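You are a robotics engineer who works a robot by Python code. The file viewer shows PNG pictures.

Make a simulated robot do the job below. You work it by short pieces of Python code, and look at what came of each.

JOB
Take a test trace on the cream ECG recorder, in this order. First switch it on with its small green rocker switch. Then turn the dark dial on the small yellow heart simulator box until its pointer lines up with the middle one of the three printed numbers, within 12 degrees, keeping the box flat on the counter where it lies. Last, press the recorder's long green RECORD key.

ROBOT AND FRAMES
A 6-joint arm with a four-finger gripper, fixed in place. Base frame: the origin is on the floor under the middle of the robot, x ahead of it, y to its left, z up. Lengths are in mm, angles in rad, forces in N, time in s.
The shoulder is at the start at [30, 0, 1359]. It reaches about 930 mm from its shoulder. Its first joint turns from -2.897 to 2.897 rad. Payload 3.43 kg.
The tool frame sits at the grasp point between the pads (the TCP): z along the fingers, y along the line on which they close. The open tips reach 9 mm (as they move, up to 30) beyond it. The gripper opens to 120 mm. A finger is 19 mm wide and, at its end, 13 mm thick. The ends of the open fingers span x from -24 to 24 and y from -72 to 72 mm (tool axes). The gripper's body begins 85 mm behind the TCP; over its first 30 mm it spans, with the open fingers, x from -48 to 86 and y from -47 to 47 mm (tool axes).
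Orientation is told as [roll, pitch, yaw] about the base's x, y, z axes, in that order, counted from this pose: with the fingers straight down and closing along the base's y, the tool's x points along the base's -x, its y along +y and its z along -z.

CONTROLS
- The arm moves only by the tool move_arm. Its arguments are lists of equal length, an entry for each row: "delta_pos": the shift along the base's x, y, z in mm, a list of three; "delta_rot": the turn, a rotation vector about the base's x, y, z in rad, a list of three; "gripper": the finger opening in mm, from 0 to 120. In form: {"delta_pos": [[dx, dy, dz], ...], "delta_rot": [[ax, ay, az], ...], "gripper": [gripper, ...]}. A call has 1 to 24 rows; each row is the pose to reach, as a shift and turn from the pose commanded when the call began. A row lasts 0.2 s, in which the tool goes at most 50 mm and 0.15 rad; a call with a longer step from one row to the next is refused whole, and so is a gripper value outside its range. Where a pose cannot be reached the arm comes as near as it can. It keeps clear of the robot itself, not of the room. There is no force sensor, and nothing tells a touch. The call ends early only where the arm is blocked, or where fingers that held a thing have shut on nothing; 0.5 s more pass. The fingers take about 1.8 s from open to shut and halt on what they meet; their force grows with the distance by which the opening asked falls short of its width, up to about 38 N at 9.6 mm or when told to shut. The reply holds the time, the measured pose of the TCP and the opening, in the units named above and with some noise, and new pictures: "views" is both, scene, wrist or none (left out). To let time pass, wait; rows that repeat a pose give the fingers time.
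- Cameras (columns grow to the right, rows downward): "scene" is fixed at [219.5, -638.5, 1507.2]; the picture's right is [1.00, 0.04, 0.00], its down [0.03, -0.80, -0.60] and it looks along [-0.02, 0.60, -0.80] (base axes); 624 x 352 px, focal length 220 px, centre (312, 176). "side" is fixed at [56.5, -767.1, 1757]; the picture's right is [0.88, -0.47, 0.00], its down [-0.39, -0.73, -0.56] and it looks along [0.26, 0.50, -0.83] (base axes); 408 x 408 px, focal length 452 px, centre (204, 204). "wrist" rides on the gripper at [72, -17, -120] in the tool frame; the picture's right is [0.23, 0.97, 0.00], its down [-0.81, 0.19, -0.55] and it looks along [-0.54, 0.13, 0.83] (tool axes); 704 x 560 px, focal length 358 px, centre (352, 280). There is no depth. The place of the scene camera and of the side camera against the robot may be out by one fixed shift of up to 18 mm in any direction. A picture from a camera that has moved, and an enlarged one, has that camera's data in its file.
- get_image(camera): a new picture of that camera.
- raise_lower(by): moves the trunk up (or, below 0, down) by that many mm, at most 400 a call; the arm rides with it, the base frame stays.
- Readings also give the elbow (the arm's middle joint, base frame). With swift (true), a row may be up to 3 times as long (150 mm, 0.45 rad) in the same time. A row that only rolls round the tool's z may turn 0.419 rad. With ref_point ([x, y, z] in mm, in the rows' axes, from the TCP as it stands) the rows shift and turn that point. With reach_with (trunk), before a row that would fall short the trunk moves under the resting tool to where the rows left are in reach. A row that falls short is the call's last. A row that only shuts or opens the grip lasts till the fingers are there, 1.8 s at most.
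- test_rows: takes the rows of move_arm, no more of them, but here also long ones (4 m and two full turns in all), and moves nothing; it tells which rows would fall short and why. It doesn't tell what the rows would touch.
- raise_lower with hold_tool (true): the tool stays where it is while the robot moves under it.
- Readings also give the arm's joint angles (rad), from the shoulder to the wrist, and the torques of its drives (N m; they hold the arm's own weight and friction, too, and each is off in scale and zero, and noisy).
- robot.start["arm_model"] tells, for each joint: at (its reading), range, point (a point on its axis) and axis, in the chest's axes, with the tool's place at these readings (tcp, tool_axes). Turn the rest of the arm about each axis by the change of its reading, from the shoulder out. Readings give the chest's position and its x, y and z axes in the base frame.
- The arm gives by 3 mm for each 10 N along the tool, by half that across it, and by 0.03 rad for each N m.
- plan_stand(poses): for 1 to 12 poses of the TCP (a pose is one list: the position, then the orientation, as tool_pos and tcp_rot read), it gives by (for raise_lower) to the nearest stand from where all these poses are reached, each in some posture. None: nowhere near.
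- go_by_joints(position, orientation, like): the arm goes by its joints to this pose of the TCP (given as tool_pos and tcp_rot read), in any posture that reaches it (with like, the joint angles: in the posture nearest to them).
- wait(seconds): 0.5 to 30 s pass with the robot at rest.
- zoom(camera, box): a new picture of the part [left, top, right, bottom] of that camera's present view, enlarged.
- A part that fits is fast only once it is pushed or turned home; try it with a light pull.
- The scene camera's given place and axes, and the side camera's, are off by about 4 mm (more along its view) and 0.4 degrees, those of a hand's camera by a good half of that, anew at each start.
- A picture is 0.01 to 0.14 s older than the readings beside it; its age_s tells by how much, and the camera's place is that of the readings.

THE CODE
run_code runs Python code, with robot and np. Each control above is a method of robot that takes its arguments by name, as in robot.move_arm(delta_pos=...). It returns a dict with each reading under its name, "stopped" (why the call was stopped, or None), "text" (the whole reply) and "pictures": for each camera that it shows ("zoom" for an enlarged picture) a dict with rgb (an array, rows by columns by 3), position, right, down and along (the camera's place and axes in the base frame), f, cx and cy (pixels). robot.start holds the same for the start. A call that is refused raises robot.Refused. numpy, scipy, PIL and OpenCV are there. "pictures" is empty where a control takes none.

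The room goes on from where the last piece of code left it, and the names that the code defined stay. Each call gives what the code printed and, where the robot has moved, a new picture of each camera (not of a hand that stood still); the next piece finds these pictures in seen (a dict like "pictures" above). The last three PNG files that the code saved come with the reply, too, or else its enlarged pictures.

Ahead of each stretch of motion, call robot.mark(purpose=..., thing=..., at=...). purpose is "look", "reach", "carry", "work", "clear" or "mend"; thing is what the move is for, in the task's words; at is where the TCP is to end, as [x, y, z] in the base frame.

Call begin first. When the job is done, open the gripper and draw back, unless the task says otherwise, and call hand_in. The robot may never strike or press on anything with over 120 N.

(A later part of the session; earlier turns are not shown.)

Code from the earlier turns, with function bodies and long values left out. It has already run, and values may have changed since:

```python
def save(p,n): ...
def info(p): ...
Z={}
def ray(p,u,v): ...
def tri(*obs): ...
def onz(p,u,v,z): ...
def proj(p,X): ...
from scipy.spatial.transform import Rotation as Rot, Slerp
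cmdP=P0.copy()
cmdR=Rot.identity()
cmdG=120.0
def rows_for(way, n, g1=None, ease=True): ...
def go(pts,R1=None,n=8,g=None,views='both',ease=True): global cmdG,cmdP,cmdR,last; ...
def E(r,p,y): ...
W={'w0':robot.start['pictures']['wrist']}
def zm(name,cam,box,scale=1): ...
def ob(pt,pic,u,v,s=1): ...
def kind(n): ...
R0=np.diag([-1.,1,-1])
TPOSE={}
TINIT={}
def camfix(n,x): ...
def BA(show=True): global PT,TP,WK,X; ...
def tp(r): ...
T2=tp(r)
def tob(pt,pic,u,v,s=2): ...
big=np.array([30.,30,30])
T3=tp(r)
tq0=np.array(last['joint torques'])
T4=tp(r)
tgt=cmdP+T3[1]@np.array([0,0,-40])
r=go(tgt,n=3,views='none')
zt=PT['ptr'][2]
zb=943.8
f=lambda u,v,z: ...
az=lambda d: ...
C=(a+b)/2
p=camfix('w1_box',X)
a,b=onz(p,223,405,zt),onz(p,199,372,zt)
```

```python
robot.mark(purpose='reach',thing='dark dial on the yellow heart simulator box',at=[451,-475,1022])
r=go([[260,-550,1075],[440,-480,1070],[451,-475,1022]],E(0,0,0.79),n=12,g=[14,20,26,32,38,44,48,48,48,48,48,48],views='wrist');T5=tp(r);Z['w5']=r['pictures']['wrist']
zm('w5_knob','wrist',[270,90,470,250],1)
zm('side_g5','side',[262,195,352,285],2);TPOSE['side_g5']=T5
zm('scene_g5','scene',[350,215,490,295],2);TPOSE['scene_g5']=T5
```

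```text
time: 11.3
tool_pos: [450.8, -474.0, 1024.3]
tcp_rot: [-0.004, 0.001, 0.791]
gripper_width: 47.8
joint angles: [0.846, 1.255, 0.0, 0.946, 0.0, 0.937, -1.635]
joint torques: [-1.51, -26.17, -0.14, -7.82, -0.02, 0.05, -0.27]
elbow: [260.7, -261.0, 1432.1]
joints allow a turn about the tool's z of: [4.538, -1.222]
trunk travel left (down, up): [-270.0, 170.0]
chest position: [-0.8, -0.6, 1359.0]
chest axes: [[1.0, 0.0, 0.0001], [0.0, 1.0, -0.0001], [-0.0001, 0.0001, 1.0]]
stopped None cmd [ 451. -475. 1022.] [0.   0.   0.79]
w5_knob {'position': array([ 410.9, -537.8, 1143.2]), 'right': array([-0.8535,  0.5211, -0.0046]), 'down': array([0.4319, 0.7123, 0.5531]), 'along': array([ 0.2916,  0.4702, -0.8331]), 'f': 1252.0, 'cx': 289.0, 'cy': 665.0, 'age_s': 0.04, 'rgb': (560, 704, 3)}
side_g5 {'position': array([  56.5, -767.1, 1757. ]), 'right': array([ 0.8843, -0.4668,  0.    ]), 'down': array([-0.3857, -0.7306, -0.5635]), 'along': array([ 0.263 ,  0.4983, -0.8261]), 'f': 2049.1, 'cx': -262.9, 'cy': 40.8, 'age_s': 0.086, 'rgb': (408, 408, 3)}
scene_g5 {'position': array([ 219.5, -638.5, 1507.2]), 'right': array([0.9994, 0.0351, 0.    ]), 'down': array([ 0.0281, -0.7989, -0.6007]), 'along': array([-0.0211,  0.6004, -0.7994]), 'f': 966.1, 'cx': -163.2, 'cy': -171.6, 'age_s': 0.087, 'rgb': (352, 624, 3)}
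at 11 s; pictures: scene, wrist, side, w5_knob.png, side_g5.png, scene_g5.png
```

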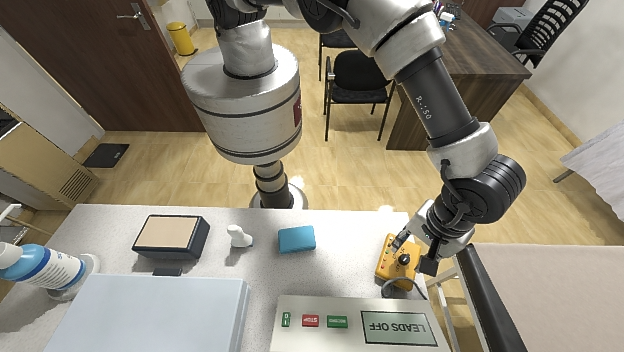

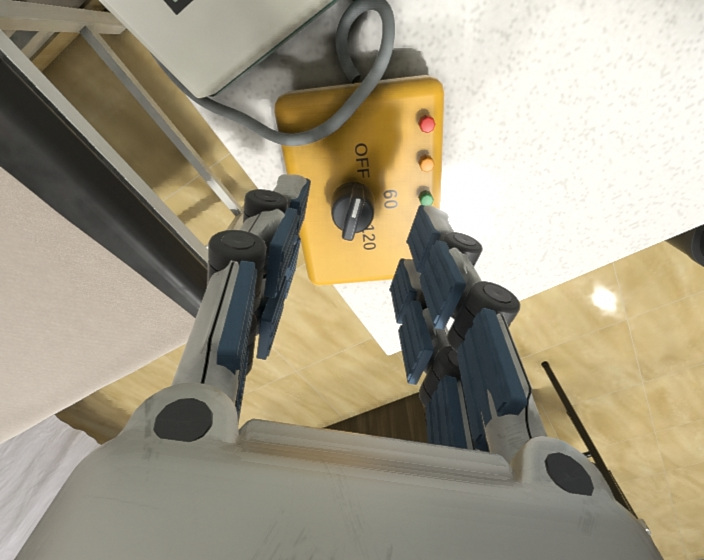

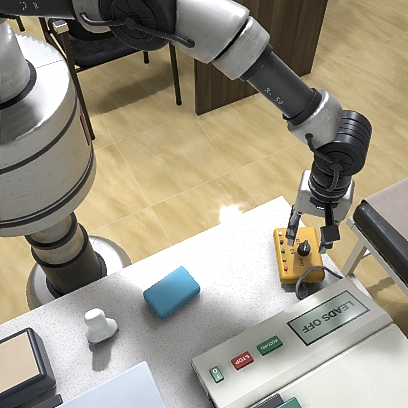

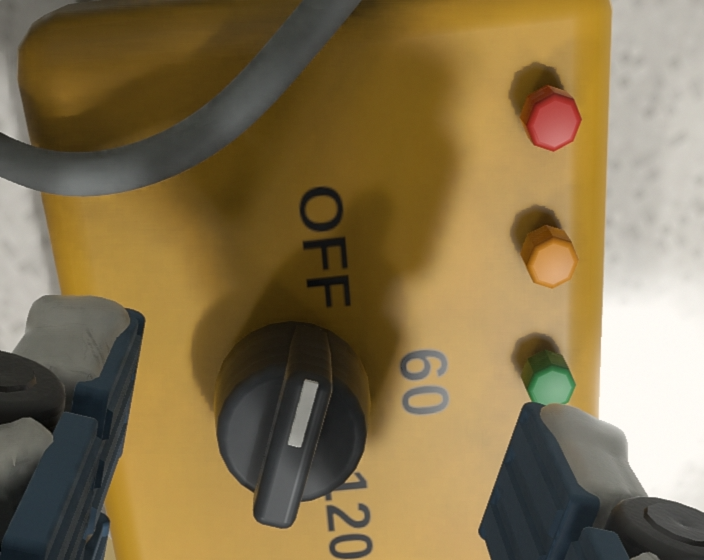

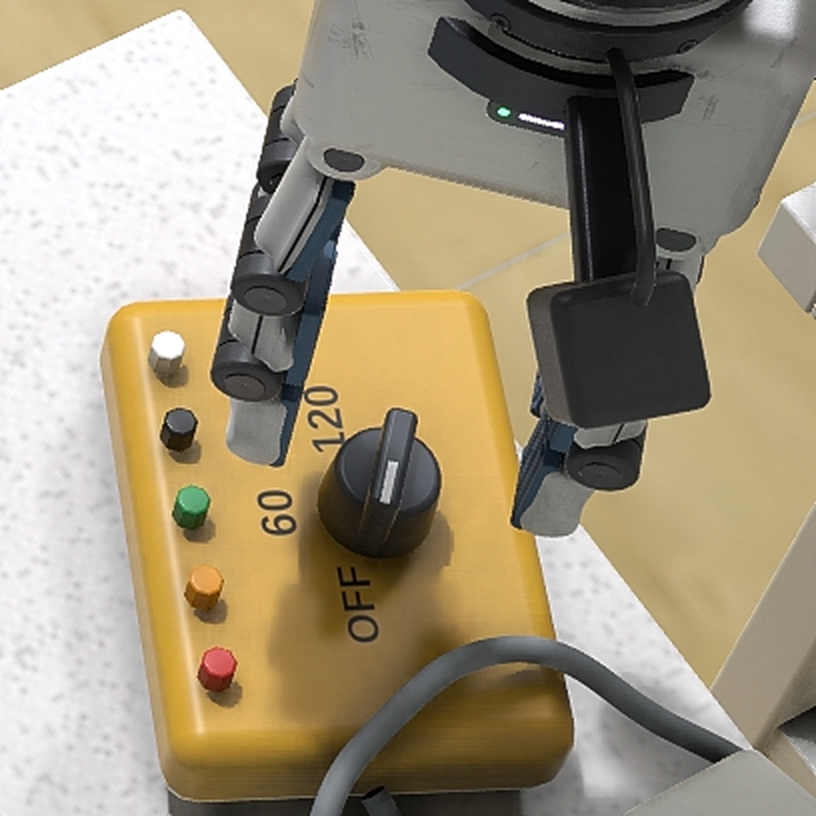

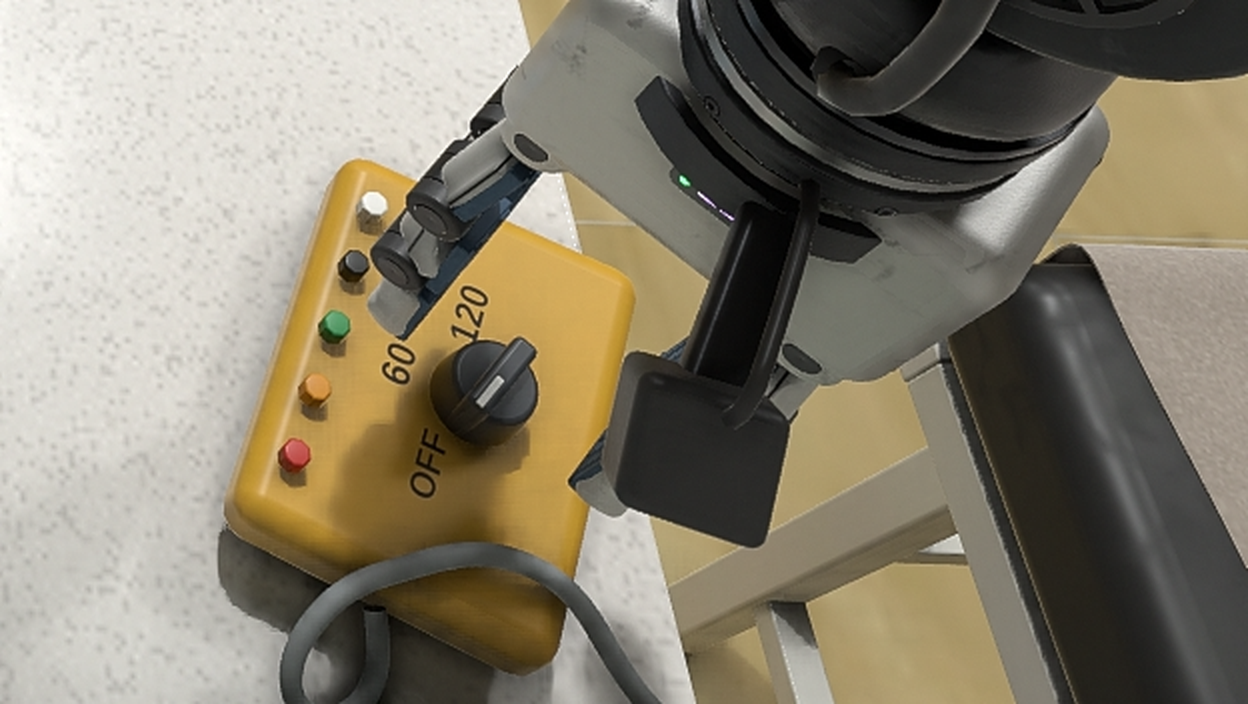

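```python
for n,uv in [('red',(553,122)),('orange',(551,262)),('green',(550,385)),('60',(424,382)),('OFF',(325,247)),('ptr',(304,413))]: ob(n,'w5_knob',*uv)
ob('pin','w5_knob',296,446);ob('pin','side_knob',433,368,2);ob('pin','w1_box',223,405);ob('pin','scene_g5',499,379,2)
ob('pout','w5_knob',311,381);ob('pout','side_knob',418,452,2);ob('pout','w1_box',199,372);ob('pout','scene_g5',480,404,2)
TPOSE['w5']=T5;TPOSE['w5_knob']=T5
tob('capP','w5',570,473,1);tob('capP','side_g5',344,160);tob('capP','scene_g5',531,148)
tob('capM','w5',183,420,1);tob('capM','side_g5',675,239);tob('capM','scene_g5',800,360)
tob('padP','w5_knob',527,405,1);tob('padP','side_g5',283,465);tob('padP','scene_g5',408,341)
tob('padM','w5_knob',144,316,1);tob('padM','side_g5',512,524);tob('padM','scene_g5',570,482)
TINIT.update(capP=(np.array([28.,32,-88]),big),capM=(np.array([28.,-32,-88]),big),padP=(np.array([23.5,24,28]),np.array([.7,.5,3])),padM=(np.array([23.5,-24,28]),np.array([.7,.5,3])))
BA()
p=camfix('w5_knob',X);zt=PT['ptr'][2];zb=PT['60'][2]
a,b=onz(p,275,526,zt-.5),onz(p,314,368,zt-.5);C=(a+b)/2;print('centre',C,np.linalg.norm(a-b),az(b-a),'tool',T5[1].T@(C-T5[0]))
p=camfix('side_knob',X);a,b=f(455,262,zt-.5),f(413,466,zt-.5);print((a+b)/2,az(b-a))
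print('60 az',az(PT['60']-C),'ptr',az(PT['pout']-PT['pin']))
# cable: intersect curves
for z in (950,955,960,965,970):
    q=onz(camfix('side_g5',X),510/2,651/2,z);print(z,q,proj(camfix('w5_knob',X),q),np.linalg.norm((q-C)[:2]))
```

```text
[ 9.134  0.656  1.996  3.347  1.096 -4.417 -0.002 -0.003  0.005 -2.93  -0.279  1.536 -0.001  0.006 -0.002  0.066 -0.894 -2.4    0.002 -0.004 -0.005]
white [ 431.3 -419.1  949.4] +- [0.8 0.6 1.8] [0.6, 0.7, 0.5]
black [ 422.5 -437.2  950. ] +- [0.7 0.6 1.8] [1.1, 0.4, 0.4]
green [ 414.1 -455.1  949.8] +- [0.4 0.5 1.6] [0.6, 0.5, 0.4, 0.2]
orange [ 405.6 -473.3  950.1] +- [0.4 0.5 1.6] [0.7, 1.2, 0.6, 0.6]
red [ 397.  -491.4  950.2] +- [0.4 0.5 1.6] [0.9, 0.7, 0.4, 0.3]
60 [ 431.9 -464.1  944.2] +- [0.5 0.5 1.6] [0.5, 1.0, 1.0, 0.3]
OFF [ 434.9 -491.7  944.2] +- [0.5 0.5 1.6] [0.3, 1.7, 0.4, 0.3]
120 [ 455.1 -449.1  944.7] +- [0.8 0.6 1.8] [1.1, 0.5, 0.6]
ptr [ 446.7 -478.3  969.2] +- [0.5 0.5 1.6] [0.2, 1.3, 0.2, 0.4]
O [ 175.2 -601.3  973.4] +- [0.4 0.6 2.3] [0.6, 0.4]
I [ 175.1 -610.3  980. ] +- [0.4 0.6 2.2] [0.3, 0.2]
Il [ 168.6 -615.9  983.4] +- [0.4 0.6 2.2] [0.3, 0.2]
Ir [ 181.7 -615.5  981.8] +- [0.4 0.6 2.2] [0.1, 0.0]
Ibl [ 167.6 -621.2  974.8] +- [0.4 0.6 2.3] [1.4, 0.8]
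Ibr [ 182.4 -621.4  974.9] +- [0.4 0.6 2.2] [0.3, 0.2]
STOP [ 225.1 -607.8  976.1] +- [0.5 0.6 3. ] [0.3, 0.5]
REC [ 280.  -607.8  977.4] +- [0.4 0.5 1.6] [0.3, 0.6, 0.0]
RECO [ 277.  -607.8  977.7] +- [0.4 0.5 1.6] [0.1, 0.5, 0.9, 0.6]
RECR [ 295.8 -610.2  978.2] +- [0.4 0.5 1.6] [0.7, 2.0, 1.1, 0.4]
ccorner [ 511.6 -316.5  901.5] +- [1.7 1.3 3.2] [1.4, 0.8, 1.0, 1.1]
scr1 [ 149.6 -584.3  937.7] +- [0.6 0.6 2.4] [0.1, 0.6, 0.2]
vent [ 150.3 -626.4  974. ] +- [0.5 0.6 1.9] [0.0, 0.1]
disp [ 331.9 -587.2  961.6] +- [0.8 0.8 2.2] [0.1, 0.1, 0.4]
scr2 [ 149.5 -632.   938.2] +- [1.4 1.3 5. ] [0.3, 0.2]
pin [ 450.4 -474.6  969.4] +- [0.5 0.5 1.6] [0.4, 1.0, 0.9, 1.6]
pout [ 443.4 -482.   968.9] +- [0.5 0.5 1.6] [0.7, 0.5, 1.0, 0.3]
sL [ 17.9 -40.6 -96.3] +- [0.5 0.9 1.7] [1.2, 1.5, 2.0, 1.1, 1.7, 1.3]
sR [-17.2 -40.7 -96.6] +- [0.5 0.9 1.7] [0.9, 0.8, 1.6, 1.6, 1.9, 1.3]
uL [  18.3  -40.7 -138.9] +- [0.5 0.9 1.7] [0.9, 2.0, 1.3, 0.3]
uR [ -17.   -40.9 -139.3] +- [0.6 1.  1.7] [1.2, 0.8, 0.3]
tipR [-14.4  -9.8  26.3] +- [0.4 0.9 1.9] [0.7, 1.6, 1.2, 1.5]
tipL [ 13.8 -10.1  25.2] +- [0.4 0.9 1.9] [1.7, 1.8, 0.7, 1.4]
capP [ 25.5  31.7 -88.1] +- [0.7 0.5 1.5] [0.2, 1.0, 0.6]
capM [ 26.7 -30.3 -89.5] +- [1.2 0.5 1.7] [0.8, 1.8, 0.5]
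padP [24.1 24.2 28.2] +- [0.5 0.4 1.7] [0.4, 0.8, 1.7]
padM [ 23.7 -24.3  29.2] +- [0.6 0.4 1.9] [0.0, 0.3, 1.0]
centre [ 451.17303231 -473.88016977  968.68959813] 26.39388076799136 225.9283570844741 tool [-0.40310824  0.0414506  55.61030565]
[ 451.34820464 -473.86740139  968.68959813] 224.97572110956173
60 az 153.02043772410707 ptr 226.60942841314585
950 [ 455.27482661 -518.24387373  950.        ] [116.29017874 173.73024768] 44.552922975051956
955 [ 452.85046512 -519.76552373  955.        ] [119.43599276 162.8460131 ] 45.91600471249688
960 [ 450.42610362 -521.28717373  960.        ] [122.78356631 151.26370865] 47.41288776956707
965 [ 448.00174213 -522.80882373  965.        ] [126.35295248 138.9139524 ] 49.03131916740081
970 [ 445.57738063 -524.33047372  970.        ] [130.1669529 125.7178528] 50.75967382377354
at 11 s; pictures: none, as the robot has not moved
```

```python
robot.mark(purpose='reach',thing='dark dial on the yellow heart simulator box',at=[451,-474,982])
r=go([451.3,-474.5,981],n=5,g=[42,37,34,34,34],views='wrist');T6=tp(r);Z['w6']=r['pictures']['wrist']
print('knob in tool',T6[1].T@(C-T6[0]))
zm('w6_knob','wrist',[240,130,490,330],1)
zm('side_g6','side',[262,205,352,295],2)
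```

```text
time: 12.7
tool_pos: [450.5, -476.0, 980.9]
tcp_rot: [-0.002, 0.001, 0.791]
gripper_width: 34.3
joint angles: [0.846, 1.351, 0.0, 0.881, 0.0, 0.908, -1.637]
joint torques: [-1.13, -26.76, 0.36, -7.41, 0.09, -0.07, -0.19]
elbow: [261.7, -262.6, 1401.9]
joints allow a turn about the tool's z of: [4.538, -1.222]
trunk travel left (down, up): [-270.0, 170.0]
chest position: [-0.6, -0.8, 1359.0]
chest axes: [[1.0, 0.0, -0.0001], [0.0, 1.0, 0.0001], [0.0001, -0.0001, 1.0]]
stopped None cmd [ 451.3 -474.5  981. ] [0.   0.   0.79]
knob in tool [-1.99276134  1.03637662 12.20636687]
w6_knob {'position': array([ 411.6, -538. , 1100.4]), 'right': array([-0.8536,  0.5209, -0.0022]), 'down': array([0.4328, 0.7115, 0.5536]), 'along': array([ 0.2899,  0.4716, -0.8328]), 'f': 1001.6, 'cx': 315.6, 'cy': 420.0, 'age_s': 0.035, 'rgb': (560, 704, 3)}
side_g6 {'position': array([  56.5, -767.1, 1757. ]), 'right': array([ 0.8843, -0.4668,  0.    ]), 'down': array([-0.3857, -0.7306, -0.5635]), 'along': array([ 0.263 ,  0.4983, -0.8261]), 'f': 2049.1, 'cx': -262.9, 'cy': -4.5, 'age_s': 0.08, 'rgb': (408, 408, 3)}
at 13 s; pictures: scene, wrist, side, w6_knob.png, side_g6.png
```

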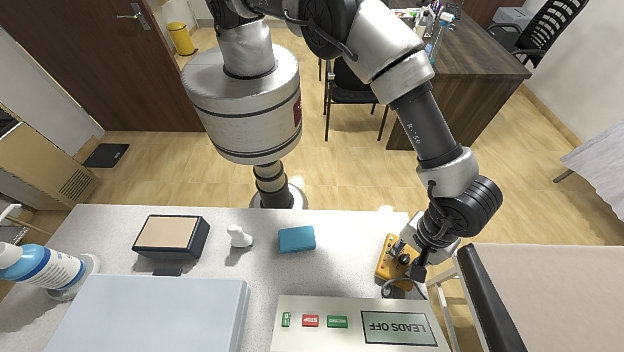

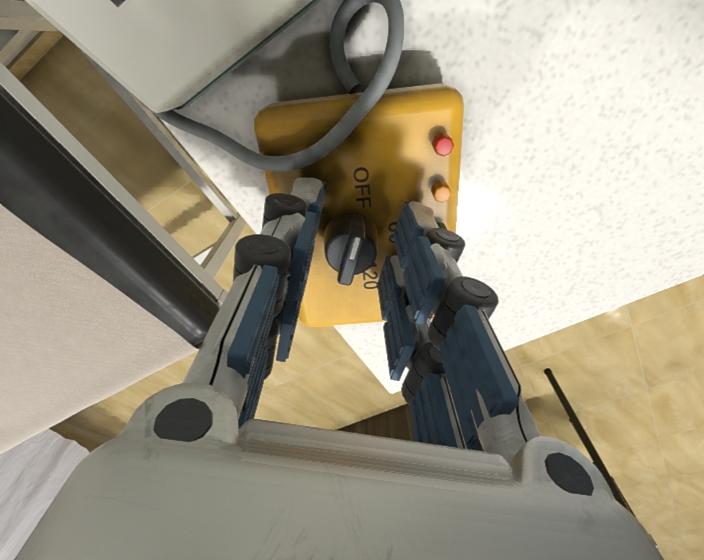

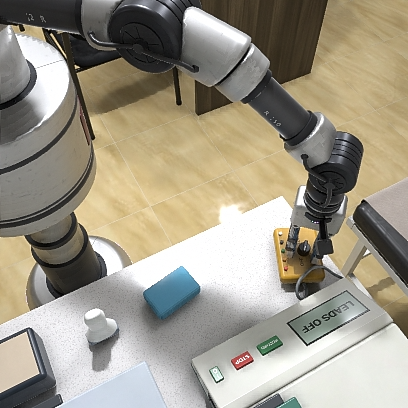

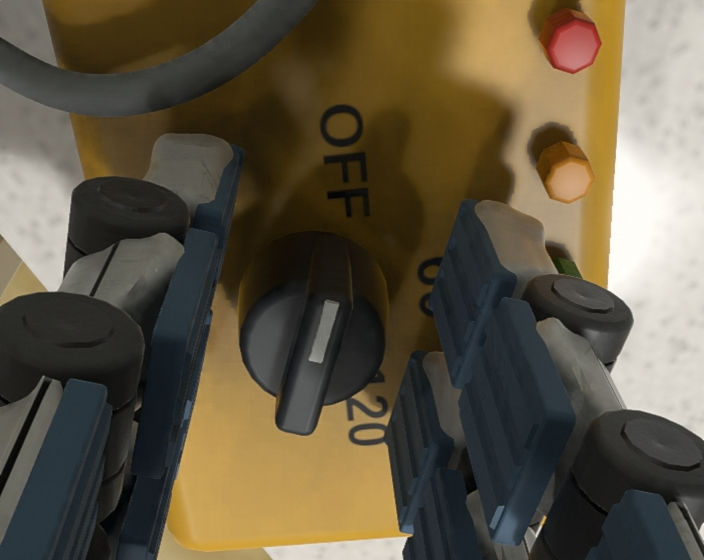

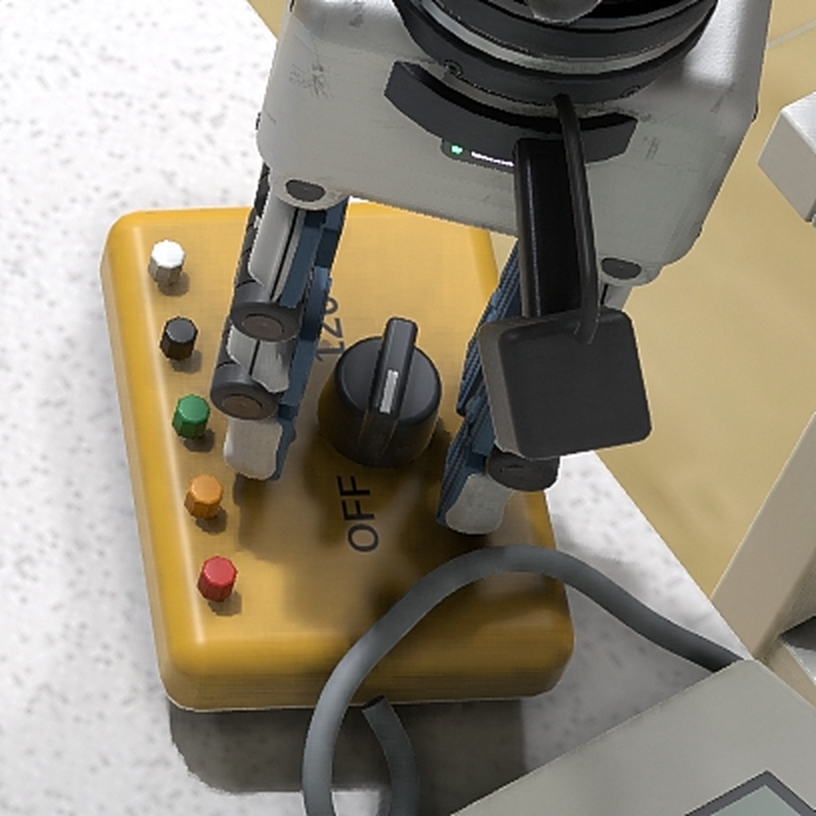

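```python
p=camfix('w6_knob',X)
a,b=onz(p,297,434,zt-.5),onz(p,333,289,zt-.5);C6=(a+b)/2
# tool pose implied by the camera's given pose
def toolfromcam(p):
    A=np.array([p['right'],p['down'],p['along']]).T
    At=R0.T@np.array([W['w0']['right'],W['w0']['down'],W['w0']['along']]).T
    Rm=A@At.T
    return p['position']-Rm@np.array([71.7,-17,-120.2]),Rm
t=toolfromcam(Z['w6_knob']);print(C6,np.linalg.norm(a-b),t[0],t[1].T@(C6-t[0]))
t5=toolfromcam(Z['w5_knob']);print(t5[0],t5[1].T@(C-t5[0]))
for i in range(4):
    r=robot.get_image(camera='wrist');print(r['pictures']['wrist']['position'],r.get('tool_pos'))
for n,uv in [('padP near',(467,200)),('padM near',(244,151)),('padP far-in',(412,352)),('padP far-out',(387,433))]:
    o,d=ray(p,*uv);o=t[1].T@(o-t[0]);d=t[1].T@d;print(n,(o+d*(29-o[2])/d[2]).round(1))
```

```text
[ 452.07242533 -473.72950994  968.68959813] 26.38311273063571 [ 450.18504026 -475.07151774  980.2718065 ] [-2.26638258 -0.38360776 11.58607996]
[ 449.72911226 -475.07278472 1023.03180049] [-1.79251099  0.00866061 54.34617217]
[ 411.6 -538.  1100.4] None
[ 411.6 -538.  1100.4] None
[ 411.6 -538.  1100.4] None
[ 411.6 -538.  1100.4] None
padP near [22.7 18.2 29. ]
padM near [ 22.1 -17.4  29. ]
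padP far-in [-5.7 17.6 29. ]
padP far-out [-23.  18.  29.]
at 13 s; pictures: none, as the robot has not moved
```

```python
robot.mark(purpose='reach',thing='dark dial on the yellow heart simulator box',at=[452,-473,981])
r=go(cmdP+np.array([1.3,1.2,0.4]),n=4,g=[29,24,17,17],views='wrist');T7=tp(r)
zm('w7_knob','wrist',[240,130,490,330],1)
zm('side_g7','side',[262,205,352,295],2)
```

```text
time: 15.3
tool_pos: [451.5, -472.9, 982.4]
tcp_rot: [-0.002, 0.001, 0.791]
gripper_width: 23.4
joint angles: [0.843, 1.346, 0.0, 0.89, 0.0, 0.904, -1.635]
joint torques: [-0.5, -28.28, 0.14, -8.83, 0.11, 0.12, -0.25]
elbow: [266.8, -265.9, 1403.1]
joints allow a turn about the tool's z of: [4.538, -1.396]
trunk travel left (down, up): [-270.0, 170.0]
chest position: [-0.5, -0.9, 1359.0]
chest axes: [[1.0, 0.0, -0.0002], [0.0, 1.0, 0.0001], [0.0002, -0.0001, 1.0]]
stopped None cmd [ 452.6 -473.3  981.4] [0.   0.   0.79]
w7_knob {'position': array([ 412.7, -536.5, 1101.1]), 'right': array([-0.8535,  0.5211, -0.0022]), 'down': array([0.433 , 0.7114, 0.5536]), 'along': array([ 0.29  ,  0.4716, -0.8328]), 'f': 1001.6, 'cx': 315.6, 'cy': 420.0, 'age_s': 0.041, 'rgb': (560, 704, 3)}
side_g7 {'position': array([  56.5, -767.1, 1757. ]), 'right': array([ 0.8843, -0.4668,  0.    ]), 'down': array([-0.3857, -0.7306, -0.5635]), 'along': array([ 0.263 ,  0.4983, -0.8261]), 'f': 2049.1, 'cx': -262.9, 'cy': -4.5, 'age_s': 0.087, 'rgb': (408, 408, 3)}
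at 15 s; pictures: scene, wrist, side, w7_knob.png, side_g7.png
```

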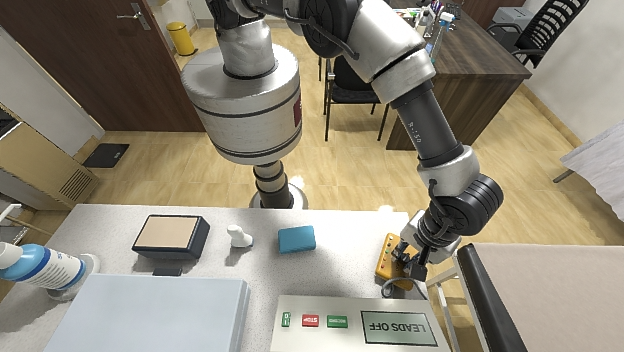

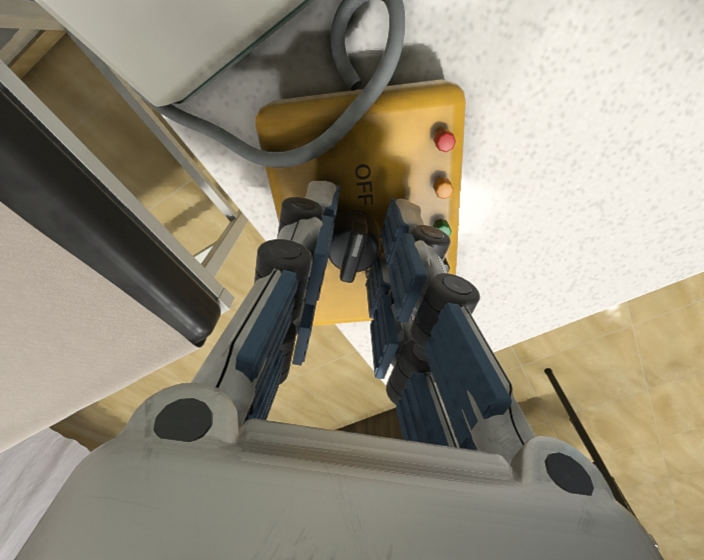

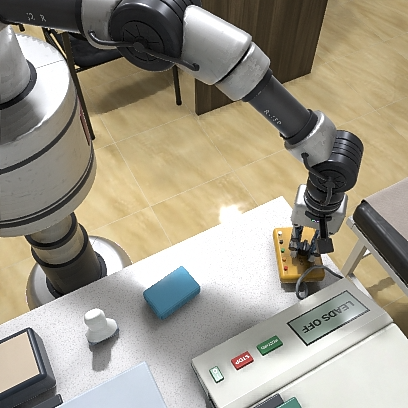

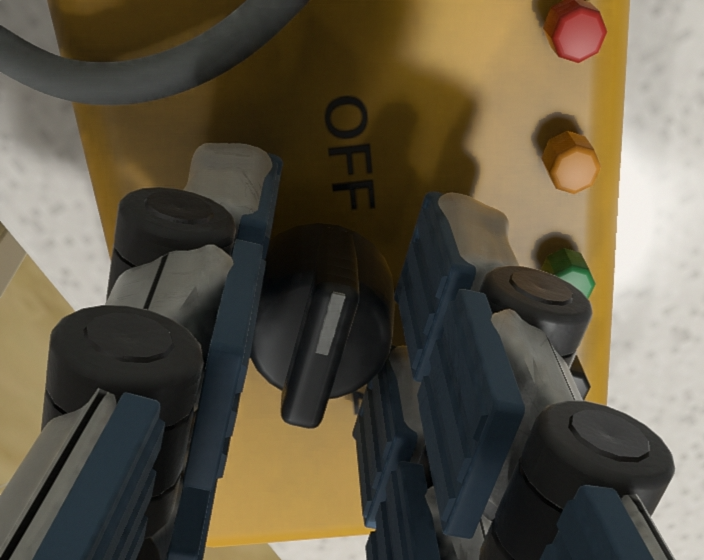

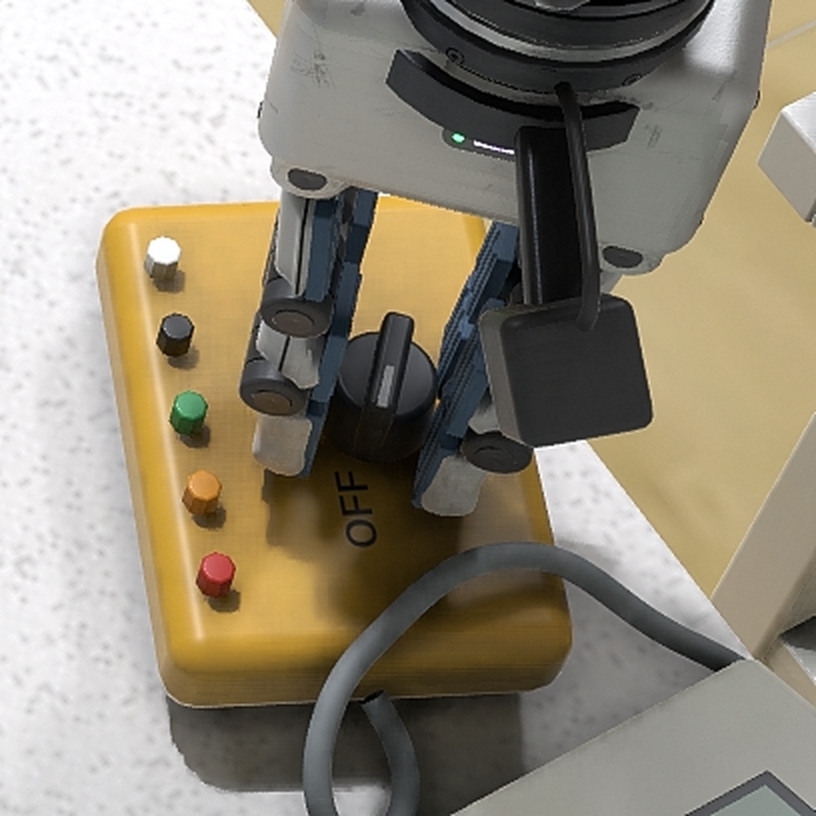

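```python
robot.mark(purpose='work',thing='dark dial on the yellow heart simulator box',at=[452,-473,980])
def rows(dps,drs,g,views='none'):
    global cmdP,cmdR,cmdG,last
    r=robot.move_arm(delta_pos=[list(map(float,d)) for d in dps],delta_rot=[list(map(float,d)) for d in drs],gripper=[float(x) for x in g],views=views)
    cmdP=cmdP+np.array(dps[-1]);cmdR=Rot.from_rotvec(drs[-1])*cmdR;cmdG=g[-1];last=r
    print(r['text']); print('stopped',r['stopped'],'cmd',cmdP.round(1),cmdR.as_euler('xyz').round(3));return r
r=rows([[0,0,-1.5],[0,0,-2],[0,0,-2],[0,0,-2]],[[0,0,-a] for a in (.01,.07,.16,.25)],[17]*4)
zm('w8_knob','wrist',[240,130,490,330],1)
zm('side_g8','side',[262,205,352,295],2)
```

```text
time: 17.0
tool_pos: [452.7, -473.8, 980.8]
tcp_rot: [0.0, -0.001, 0.536]
gripper_width: 23.4
joint angles: [0.843, 1.351, 0.0, 0.881, 0.0, 0.908, -1.379]
joint torques: [0.66, -25.7, 0.27, -6.81, -0.09, 0.08, -0.26]
elbow: [264.2, -265.0, 1400.6]
joints allow a turn about the tool's z of: [4.363, -1.571]
trunk travel left (down, up): [-270.0, 170.0]
chest position: [-0.7, -0.6, 1359.0]
chest axes: [[1.0, 0.0, 0.0], [0.0, 1.0, -0.0001], [0.0, 0.0001, 1.0]]
stopped None cmd [ 452.6 -473.3  979.4] [0.   0.   0.54]
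w8_knob {'position': array([ 398.9, -524.2, 1101.7]), 'right': array([-0.6961,  0.7179, -0.0033]), 'down': array([0.5969, 0.5812, 0.553 ]), 'along': array([ 0.3989,  0.383 , -0.8331]), 'f': 1001.6, 'cx': 315.6, 'cy': 420.0, 'age_s': 0.017, 'rgb': (560, 704, 3)}
side_g8 {'position': array([  56.5, -767.1, 1757. ]), 'right': array([ 0.8843, -0.4668,  0.    ]), 'down': array([-0.3857, -0.7306, -0.5635]), 'along': array([ 0.263 ,  0.4983, -0.8261]), 'f': 2049.1, 'cx': -262.9, 'cy': -4.5, 'age_s': 0.097, 'rgb': (408, 408, 3)}
at 17 s; pictures: scene, wrist, side, w8_knob.png, side_g8.png
```

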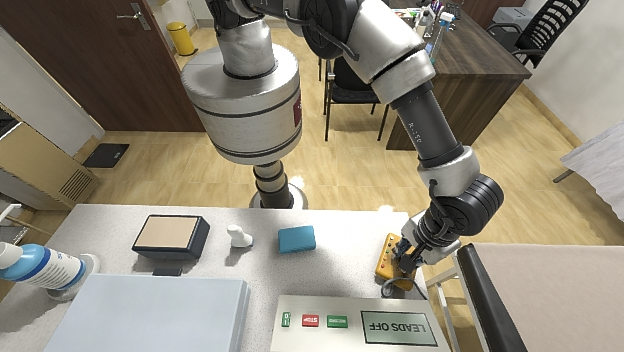

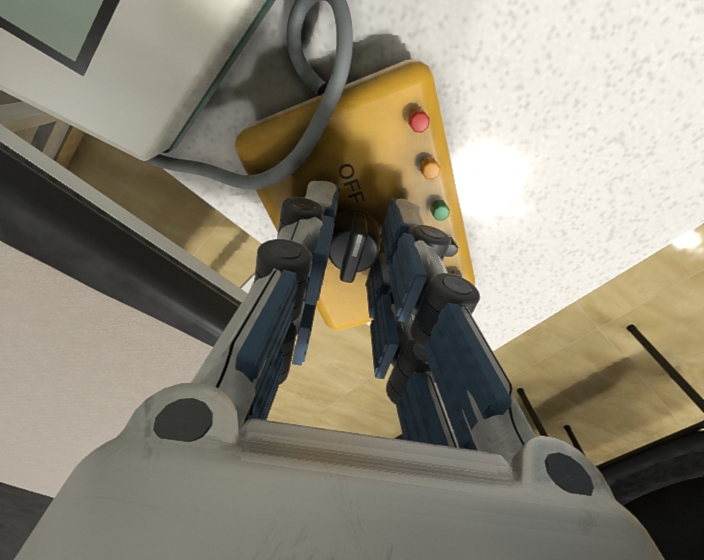

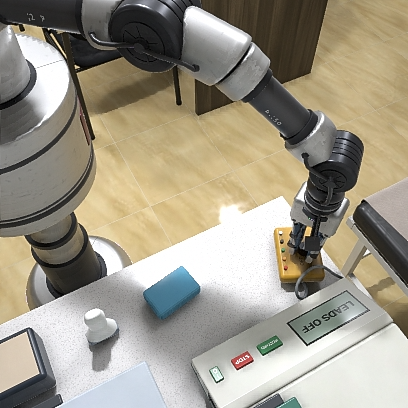

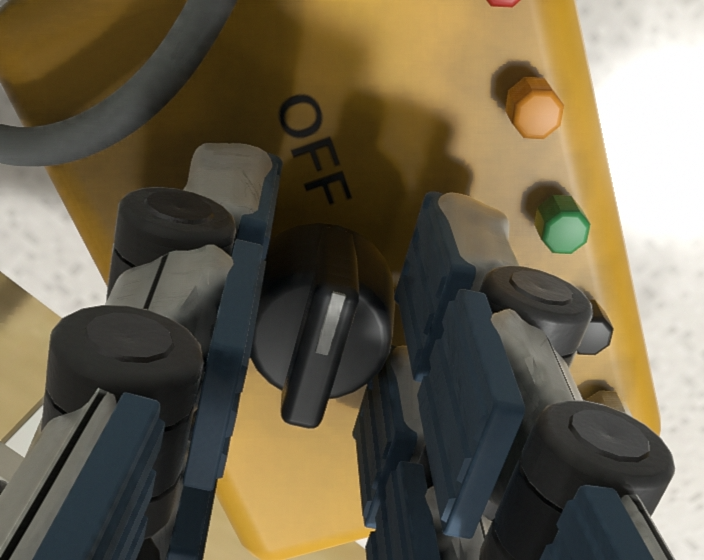

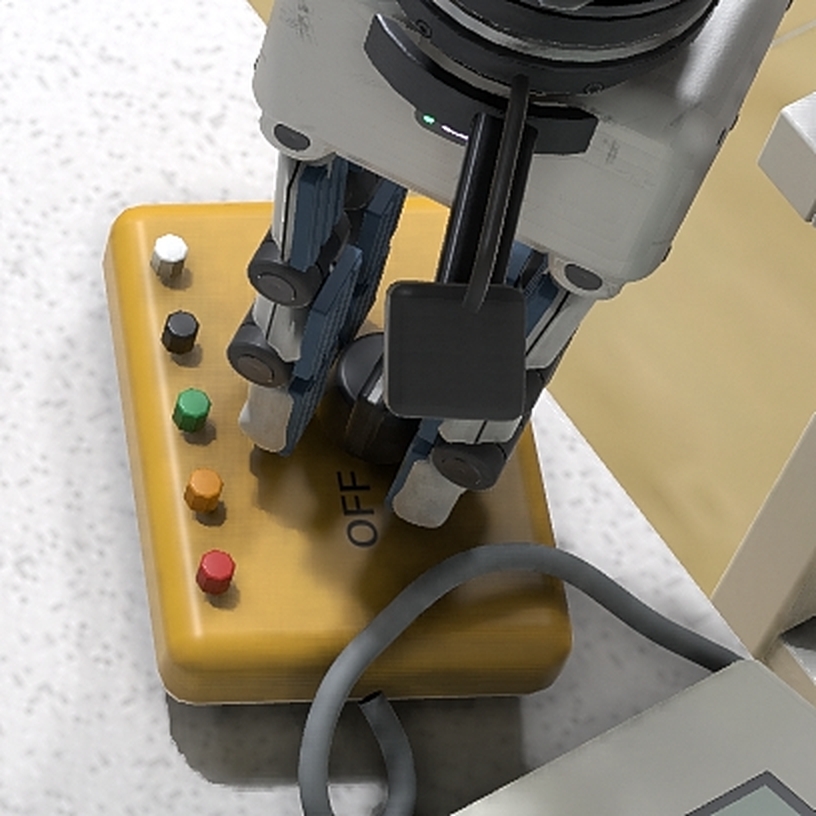

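```python
r=go(cmdP,E(0,0,-0.462),n=10,views='wrist');T9=tp(r);Z['w9']=r['pictures']['wrist']
zm('w9_knob','wrist',[240,100,490,300],1)
zm('side_g9','side',[262,205,352,295],2)
```

```text
time: 19.5
tool_pos: [452.7, -471.9, 979.9]
tcp_rot: [-0.002, -0.003, -0.466]
gripper_width: 23.4
joint angles: [0.841, 1.349, 0.0, 0.887, -0.002, 0.904, -0.375]
joint torques: [0.22, -25.16, 0.31, -7.67, -0.26, -0.28, -0.21]
elbow: [265.9, -263.3, 1404.5]
joints allow a turn about the tool's z of: [3.316, -2.618]
trunk travel left (down, up): [-270.0, 170.0]
chest position: [-0.8, -0.2, 1359.0]
chest axes: [[1.0, 0.0, 0.0001], [0.0, 1.0, -0.0004], [-0.0001, 0.0004, 1.0]]
stopped None cmd [ 452.6 -473.3  979.4] [ 0.     0.    -0.462]
w9_knob {'position': array([ 381. , -455.4, 1100.3]), 'right': array([ 0.2308,  0.973 , -0.0033]), 'down': array([ 0.8094, -0.1901,  0.5558]), 'along': array([ 0.5401, -0.1309, -0.8313]), 'f': 1001.6, 'cx': 315.6, 'cy': 504.0, 'age_s': 0.024, 'rgb': (560, 704, 3)}
side_g9 {'position': array([  56.5, -767.1, 1757. ]), 'right': array([ 0.8843, -0.4668,  0.    ]), 'down': array([-0.3857, -0.7306, -0.5635]), 'along': array([ 0.263 ,  0.4983, -0.8261]), 'f': 2049.1, 'cx': -262.9, 'cy': -4.5, 'age_s': 0.07, 'rgb': (408, 408, 3)}
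at 19 s; pictures: scene, wrist, side, w9_knob.png, side_g9.png
```

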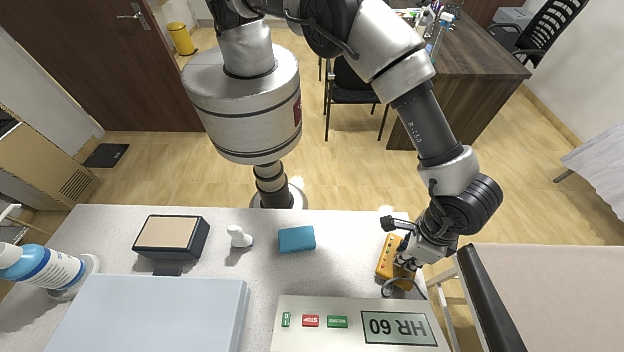

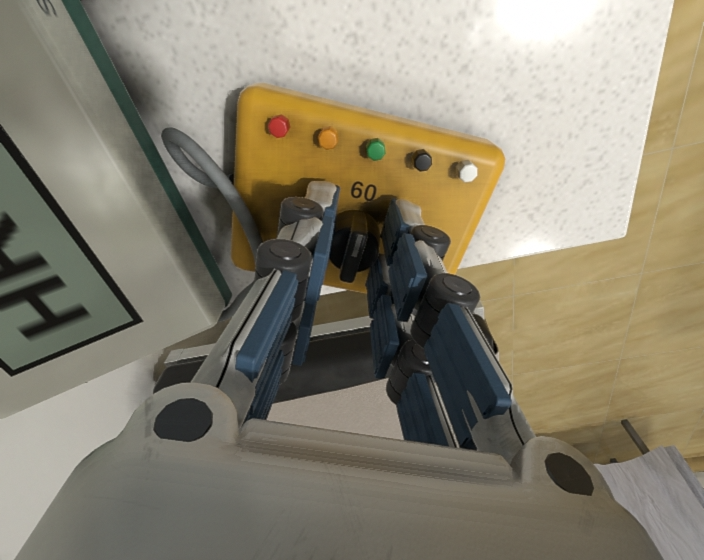

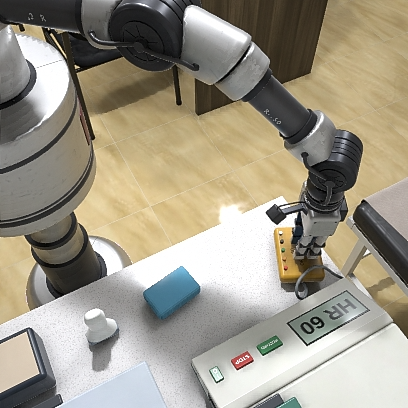

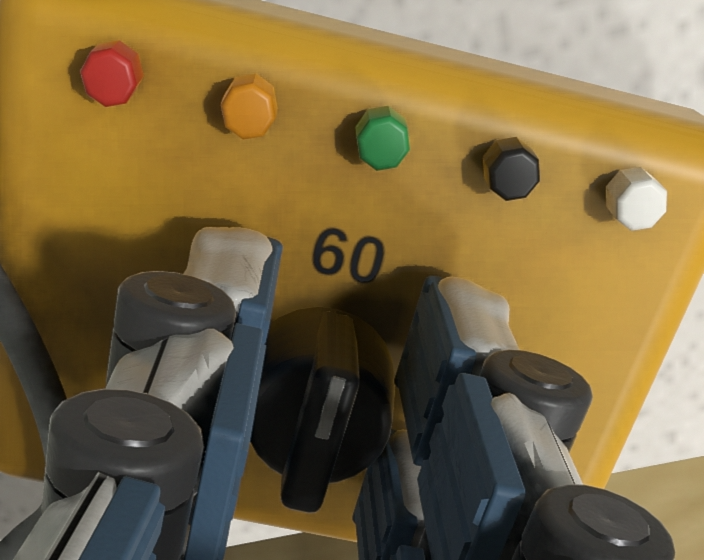

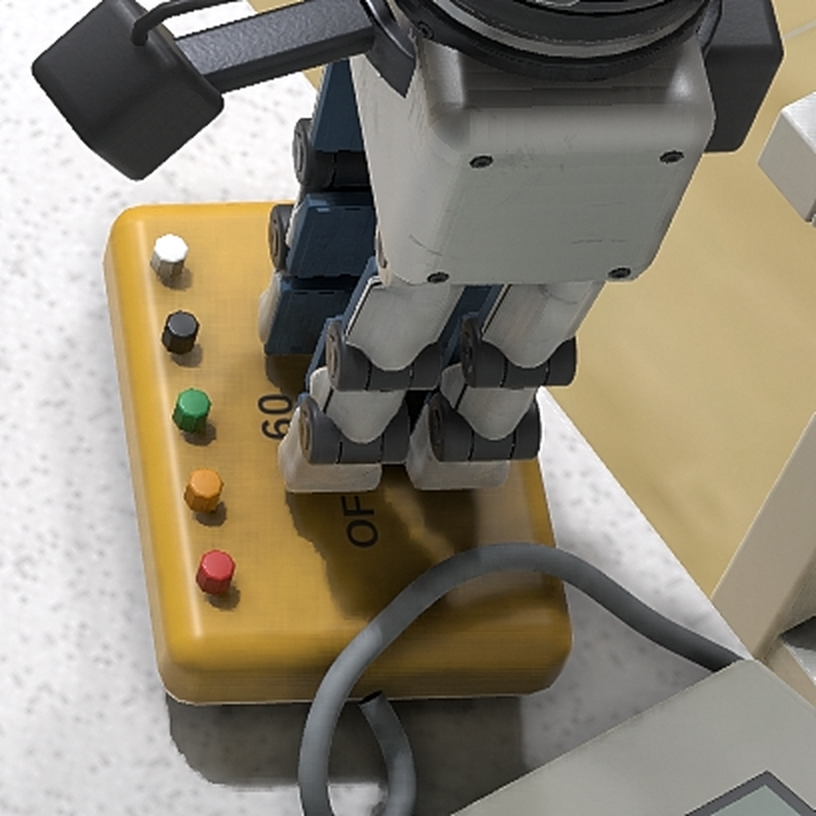

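```python
p=camfix('w9_knob',X)
a,b=onz(p,302,511,zt-.5),onz(p,340,366,zt-.5);C9=(a+b)/2
err=az(b-a)-az(onz(p,348,255,zb)-C9)
print(C9,'pointer',az(b-a),'label',az(onz(p,348,255,zb)-C9),'box normal',az(onz(p,640,204,950)-onz(p,108,78,950))+90)
if abs(err)<4:
    robot.mark(purpose='clear',thing='dark dial on the yellow heart simulator box',at=[452,-473,1020])
    r=rows([[0,0,0],[0,0,4],[0,0,15],[0,0,30],[0,0,41]],[[0,0,0]]*5,[34]*5)
    zm('w10_knob','wrist',[260,100,460,260],1)
    zm('side_g10','side',[262,205,352,295],2)
```

```text
[ 454.00067571 -473.02741137  968.68959813] pointer 154.127493514294 label 154.98309388695367 box normal 154.0694802533643
time: 21.1
tool_pos: [452.4, -472.7, 1021.6]
tcp_rot: [-0.002, -0.003, -0.457]
gripper_width: 33.3
joint angles: [0.841, 1.26, 0.0, 0.942, -0.002, 0.935, -0.382]
joint torques: [-0.95, -26.02, -0.27, -8.3, 0.06, 0.08, -0.21]
elbow: [261.7, -261.4, 1432.0]
joints allow a turn about the tool's z of: [3.316, -2.618]
trunk travel left (down, up): [-270.0, 170.0]
chest position: [-0.8, -0.6, 1359.0]
chest axes: [[1.0, 0.0, 0.0001], [0.0, 1.0, -0.0001], [-0.0001, 0.0001, 1.0]]
stopped None cmd [ 452.6 -473.3 1020.4] [ 0.     0.    -0.462]
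w10_knob {'position': array([ 381.7, -454.9, 1142. ]), 'right': array([ 0.2223,  0.9749, -0.0017]), 'down': array([ 0.8109, -0.1839,  0.5555]), 'along': array([ 0.5413, -0.1249, -0.8315]), 'f': 1252.0, 'cx': 324.0, 'cy': 630.0, 'age_s': 0.034, 'rgb': (560, 704, 3)}
side_g10 {'position': array([  56.5, -767.1, 1757. ]), 'right': array([ 0.8843, -0.4668,  0.    ]), 'down': array([-0.3857, -0.7306, -0.5635]), 'along': array([ 0.263 ,  0.4983, -0.8261]), 'f': 2049.1, 'cx': -262.9, 'cy': -4.5, 'age_s': 0.114, 'rgb': (408, 408, 3)}
at 21 s; pictures: scene, wrist, side, w10_knob.png, side_g10.png
```

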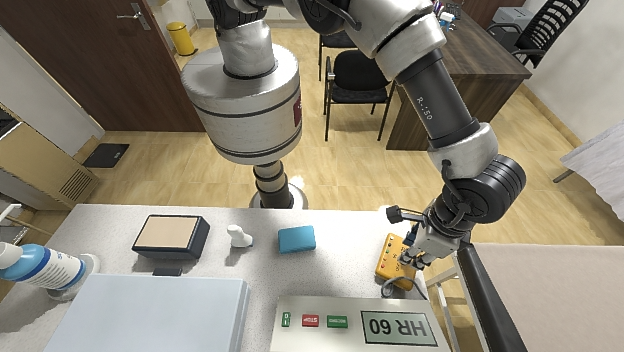

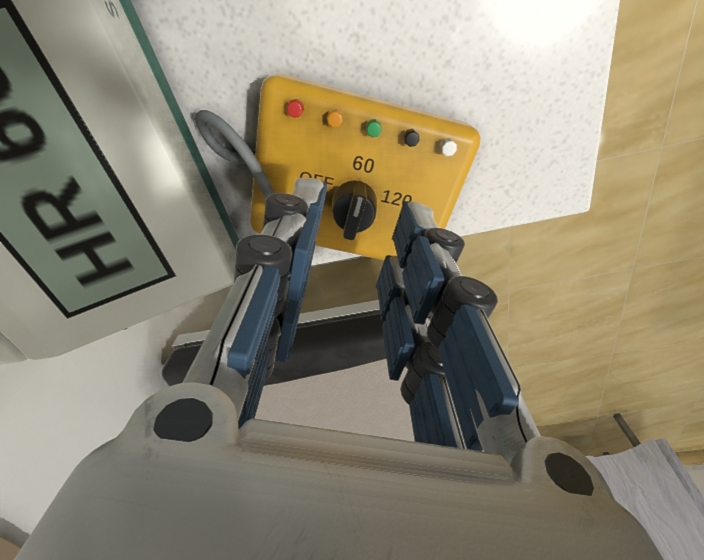

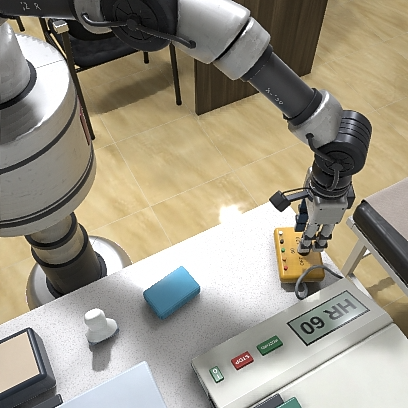

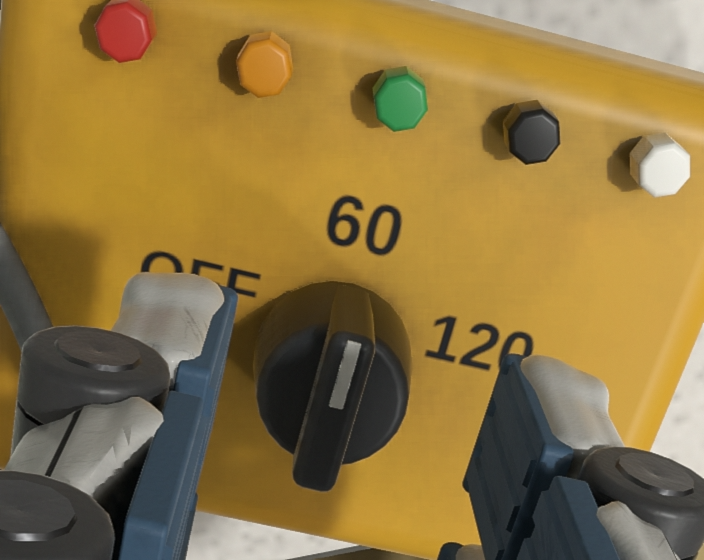

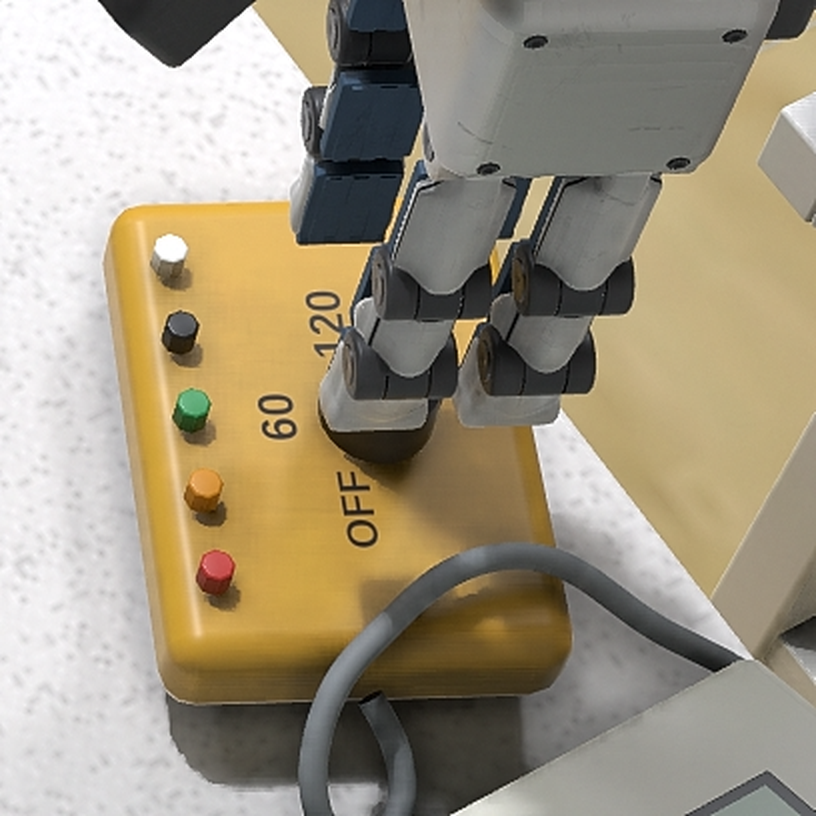

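```python
n_=np.array([0,np.sin(.38),np.cos(.38)]);K=PT['REC']+np.array([1.5,0.3,0])
hov=K+42*n_
robot.mark(purpose='reach',thing='long green RECORD key',at=hov.round(0).tolist())
r=go([[425,-495,1060],K+100*n_+np.array([8,0,0]),hov],E(-0.38,0,0),n=11,g=[34,28,22,16,10,0,0,0,0,0,0],views='none');T11=tp(r)
print('key in tool',T11[1].T@(PT['REC']-T11[0]))
zm('side_g11','side',[225,300,315,390],2)
zm('scene_g11','scene',[285,290,389,349],2)
```

```text
time: 23.8
tool_pos: [281.9, -590.7, 1016.2]
tcp_rot: [-0.381, 0.0, 0.001]
gripper_width: 0.0
joint angles: [1.107, 1.105, 0.0, 1.389, -0.51, 0.344, -0.651]
joint torques: [-1.26, -24.66, -0.37, -6.79, -0.16, -0.52, -0.17]
elbow: [177.9, -299.6, 1486.1]
joints allow a turn about the tool's z of: [3.665, -2.269]
trunk travel left (down, up): [-270.0, 170.0]
chest position: [-0.7, -0.6, 1359.0]
chest axes: [[1.0, 0.0, 0.0], [0.0, 1.0, -0.0001], [0.0, 0.0001, 1.0]]
stopped None cmd [ 281.5 -592.  1016.4] [-0.38  0.    0.  ]
key in tool [ 1.93888865 -1.46552025 42.41700925]
side_g11 {'position': array([  56.5, -767.1, 1757. ]), 'right': array([ 0.8843, -0.4668,  0.    ]), 'down': array([-0.3857, -0.7306, -0.5635]), 'along': array([ 0.263 ,  0.4983, -0.8261]), 'f': 2049.1, 'cx': -95.2, 'cy': -435.2, 'age_s': 0.069, 'rgb': (408, 408, 3)}
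scene_g11 {'position': array([ 219.5, -638.5, 1507.2]), 'right': array([0.9994, 0.0351, 0.    ]), 'down': array([ 0.0281, -0.7989, -0.6007]), 'along': array([-0.0211,  0.6004, -0.7994]), 'f': 1310.0, 'cx': 162.8, 'cy': -680.1, 'age_s': 0.07, 'rgb': (352, 624, 3)}
at 24 s; pictures: scene, wrist, side, side_g11.png, scene_g11.png
```

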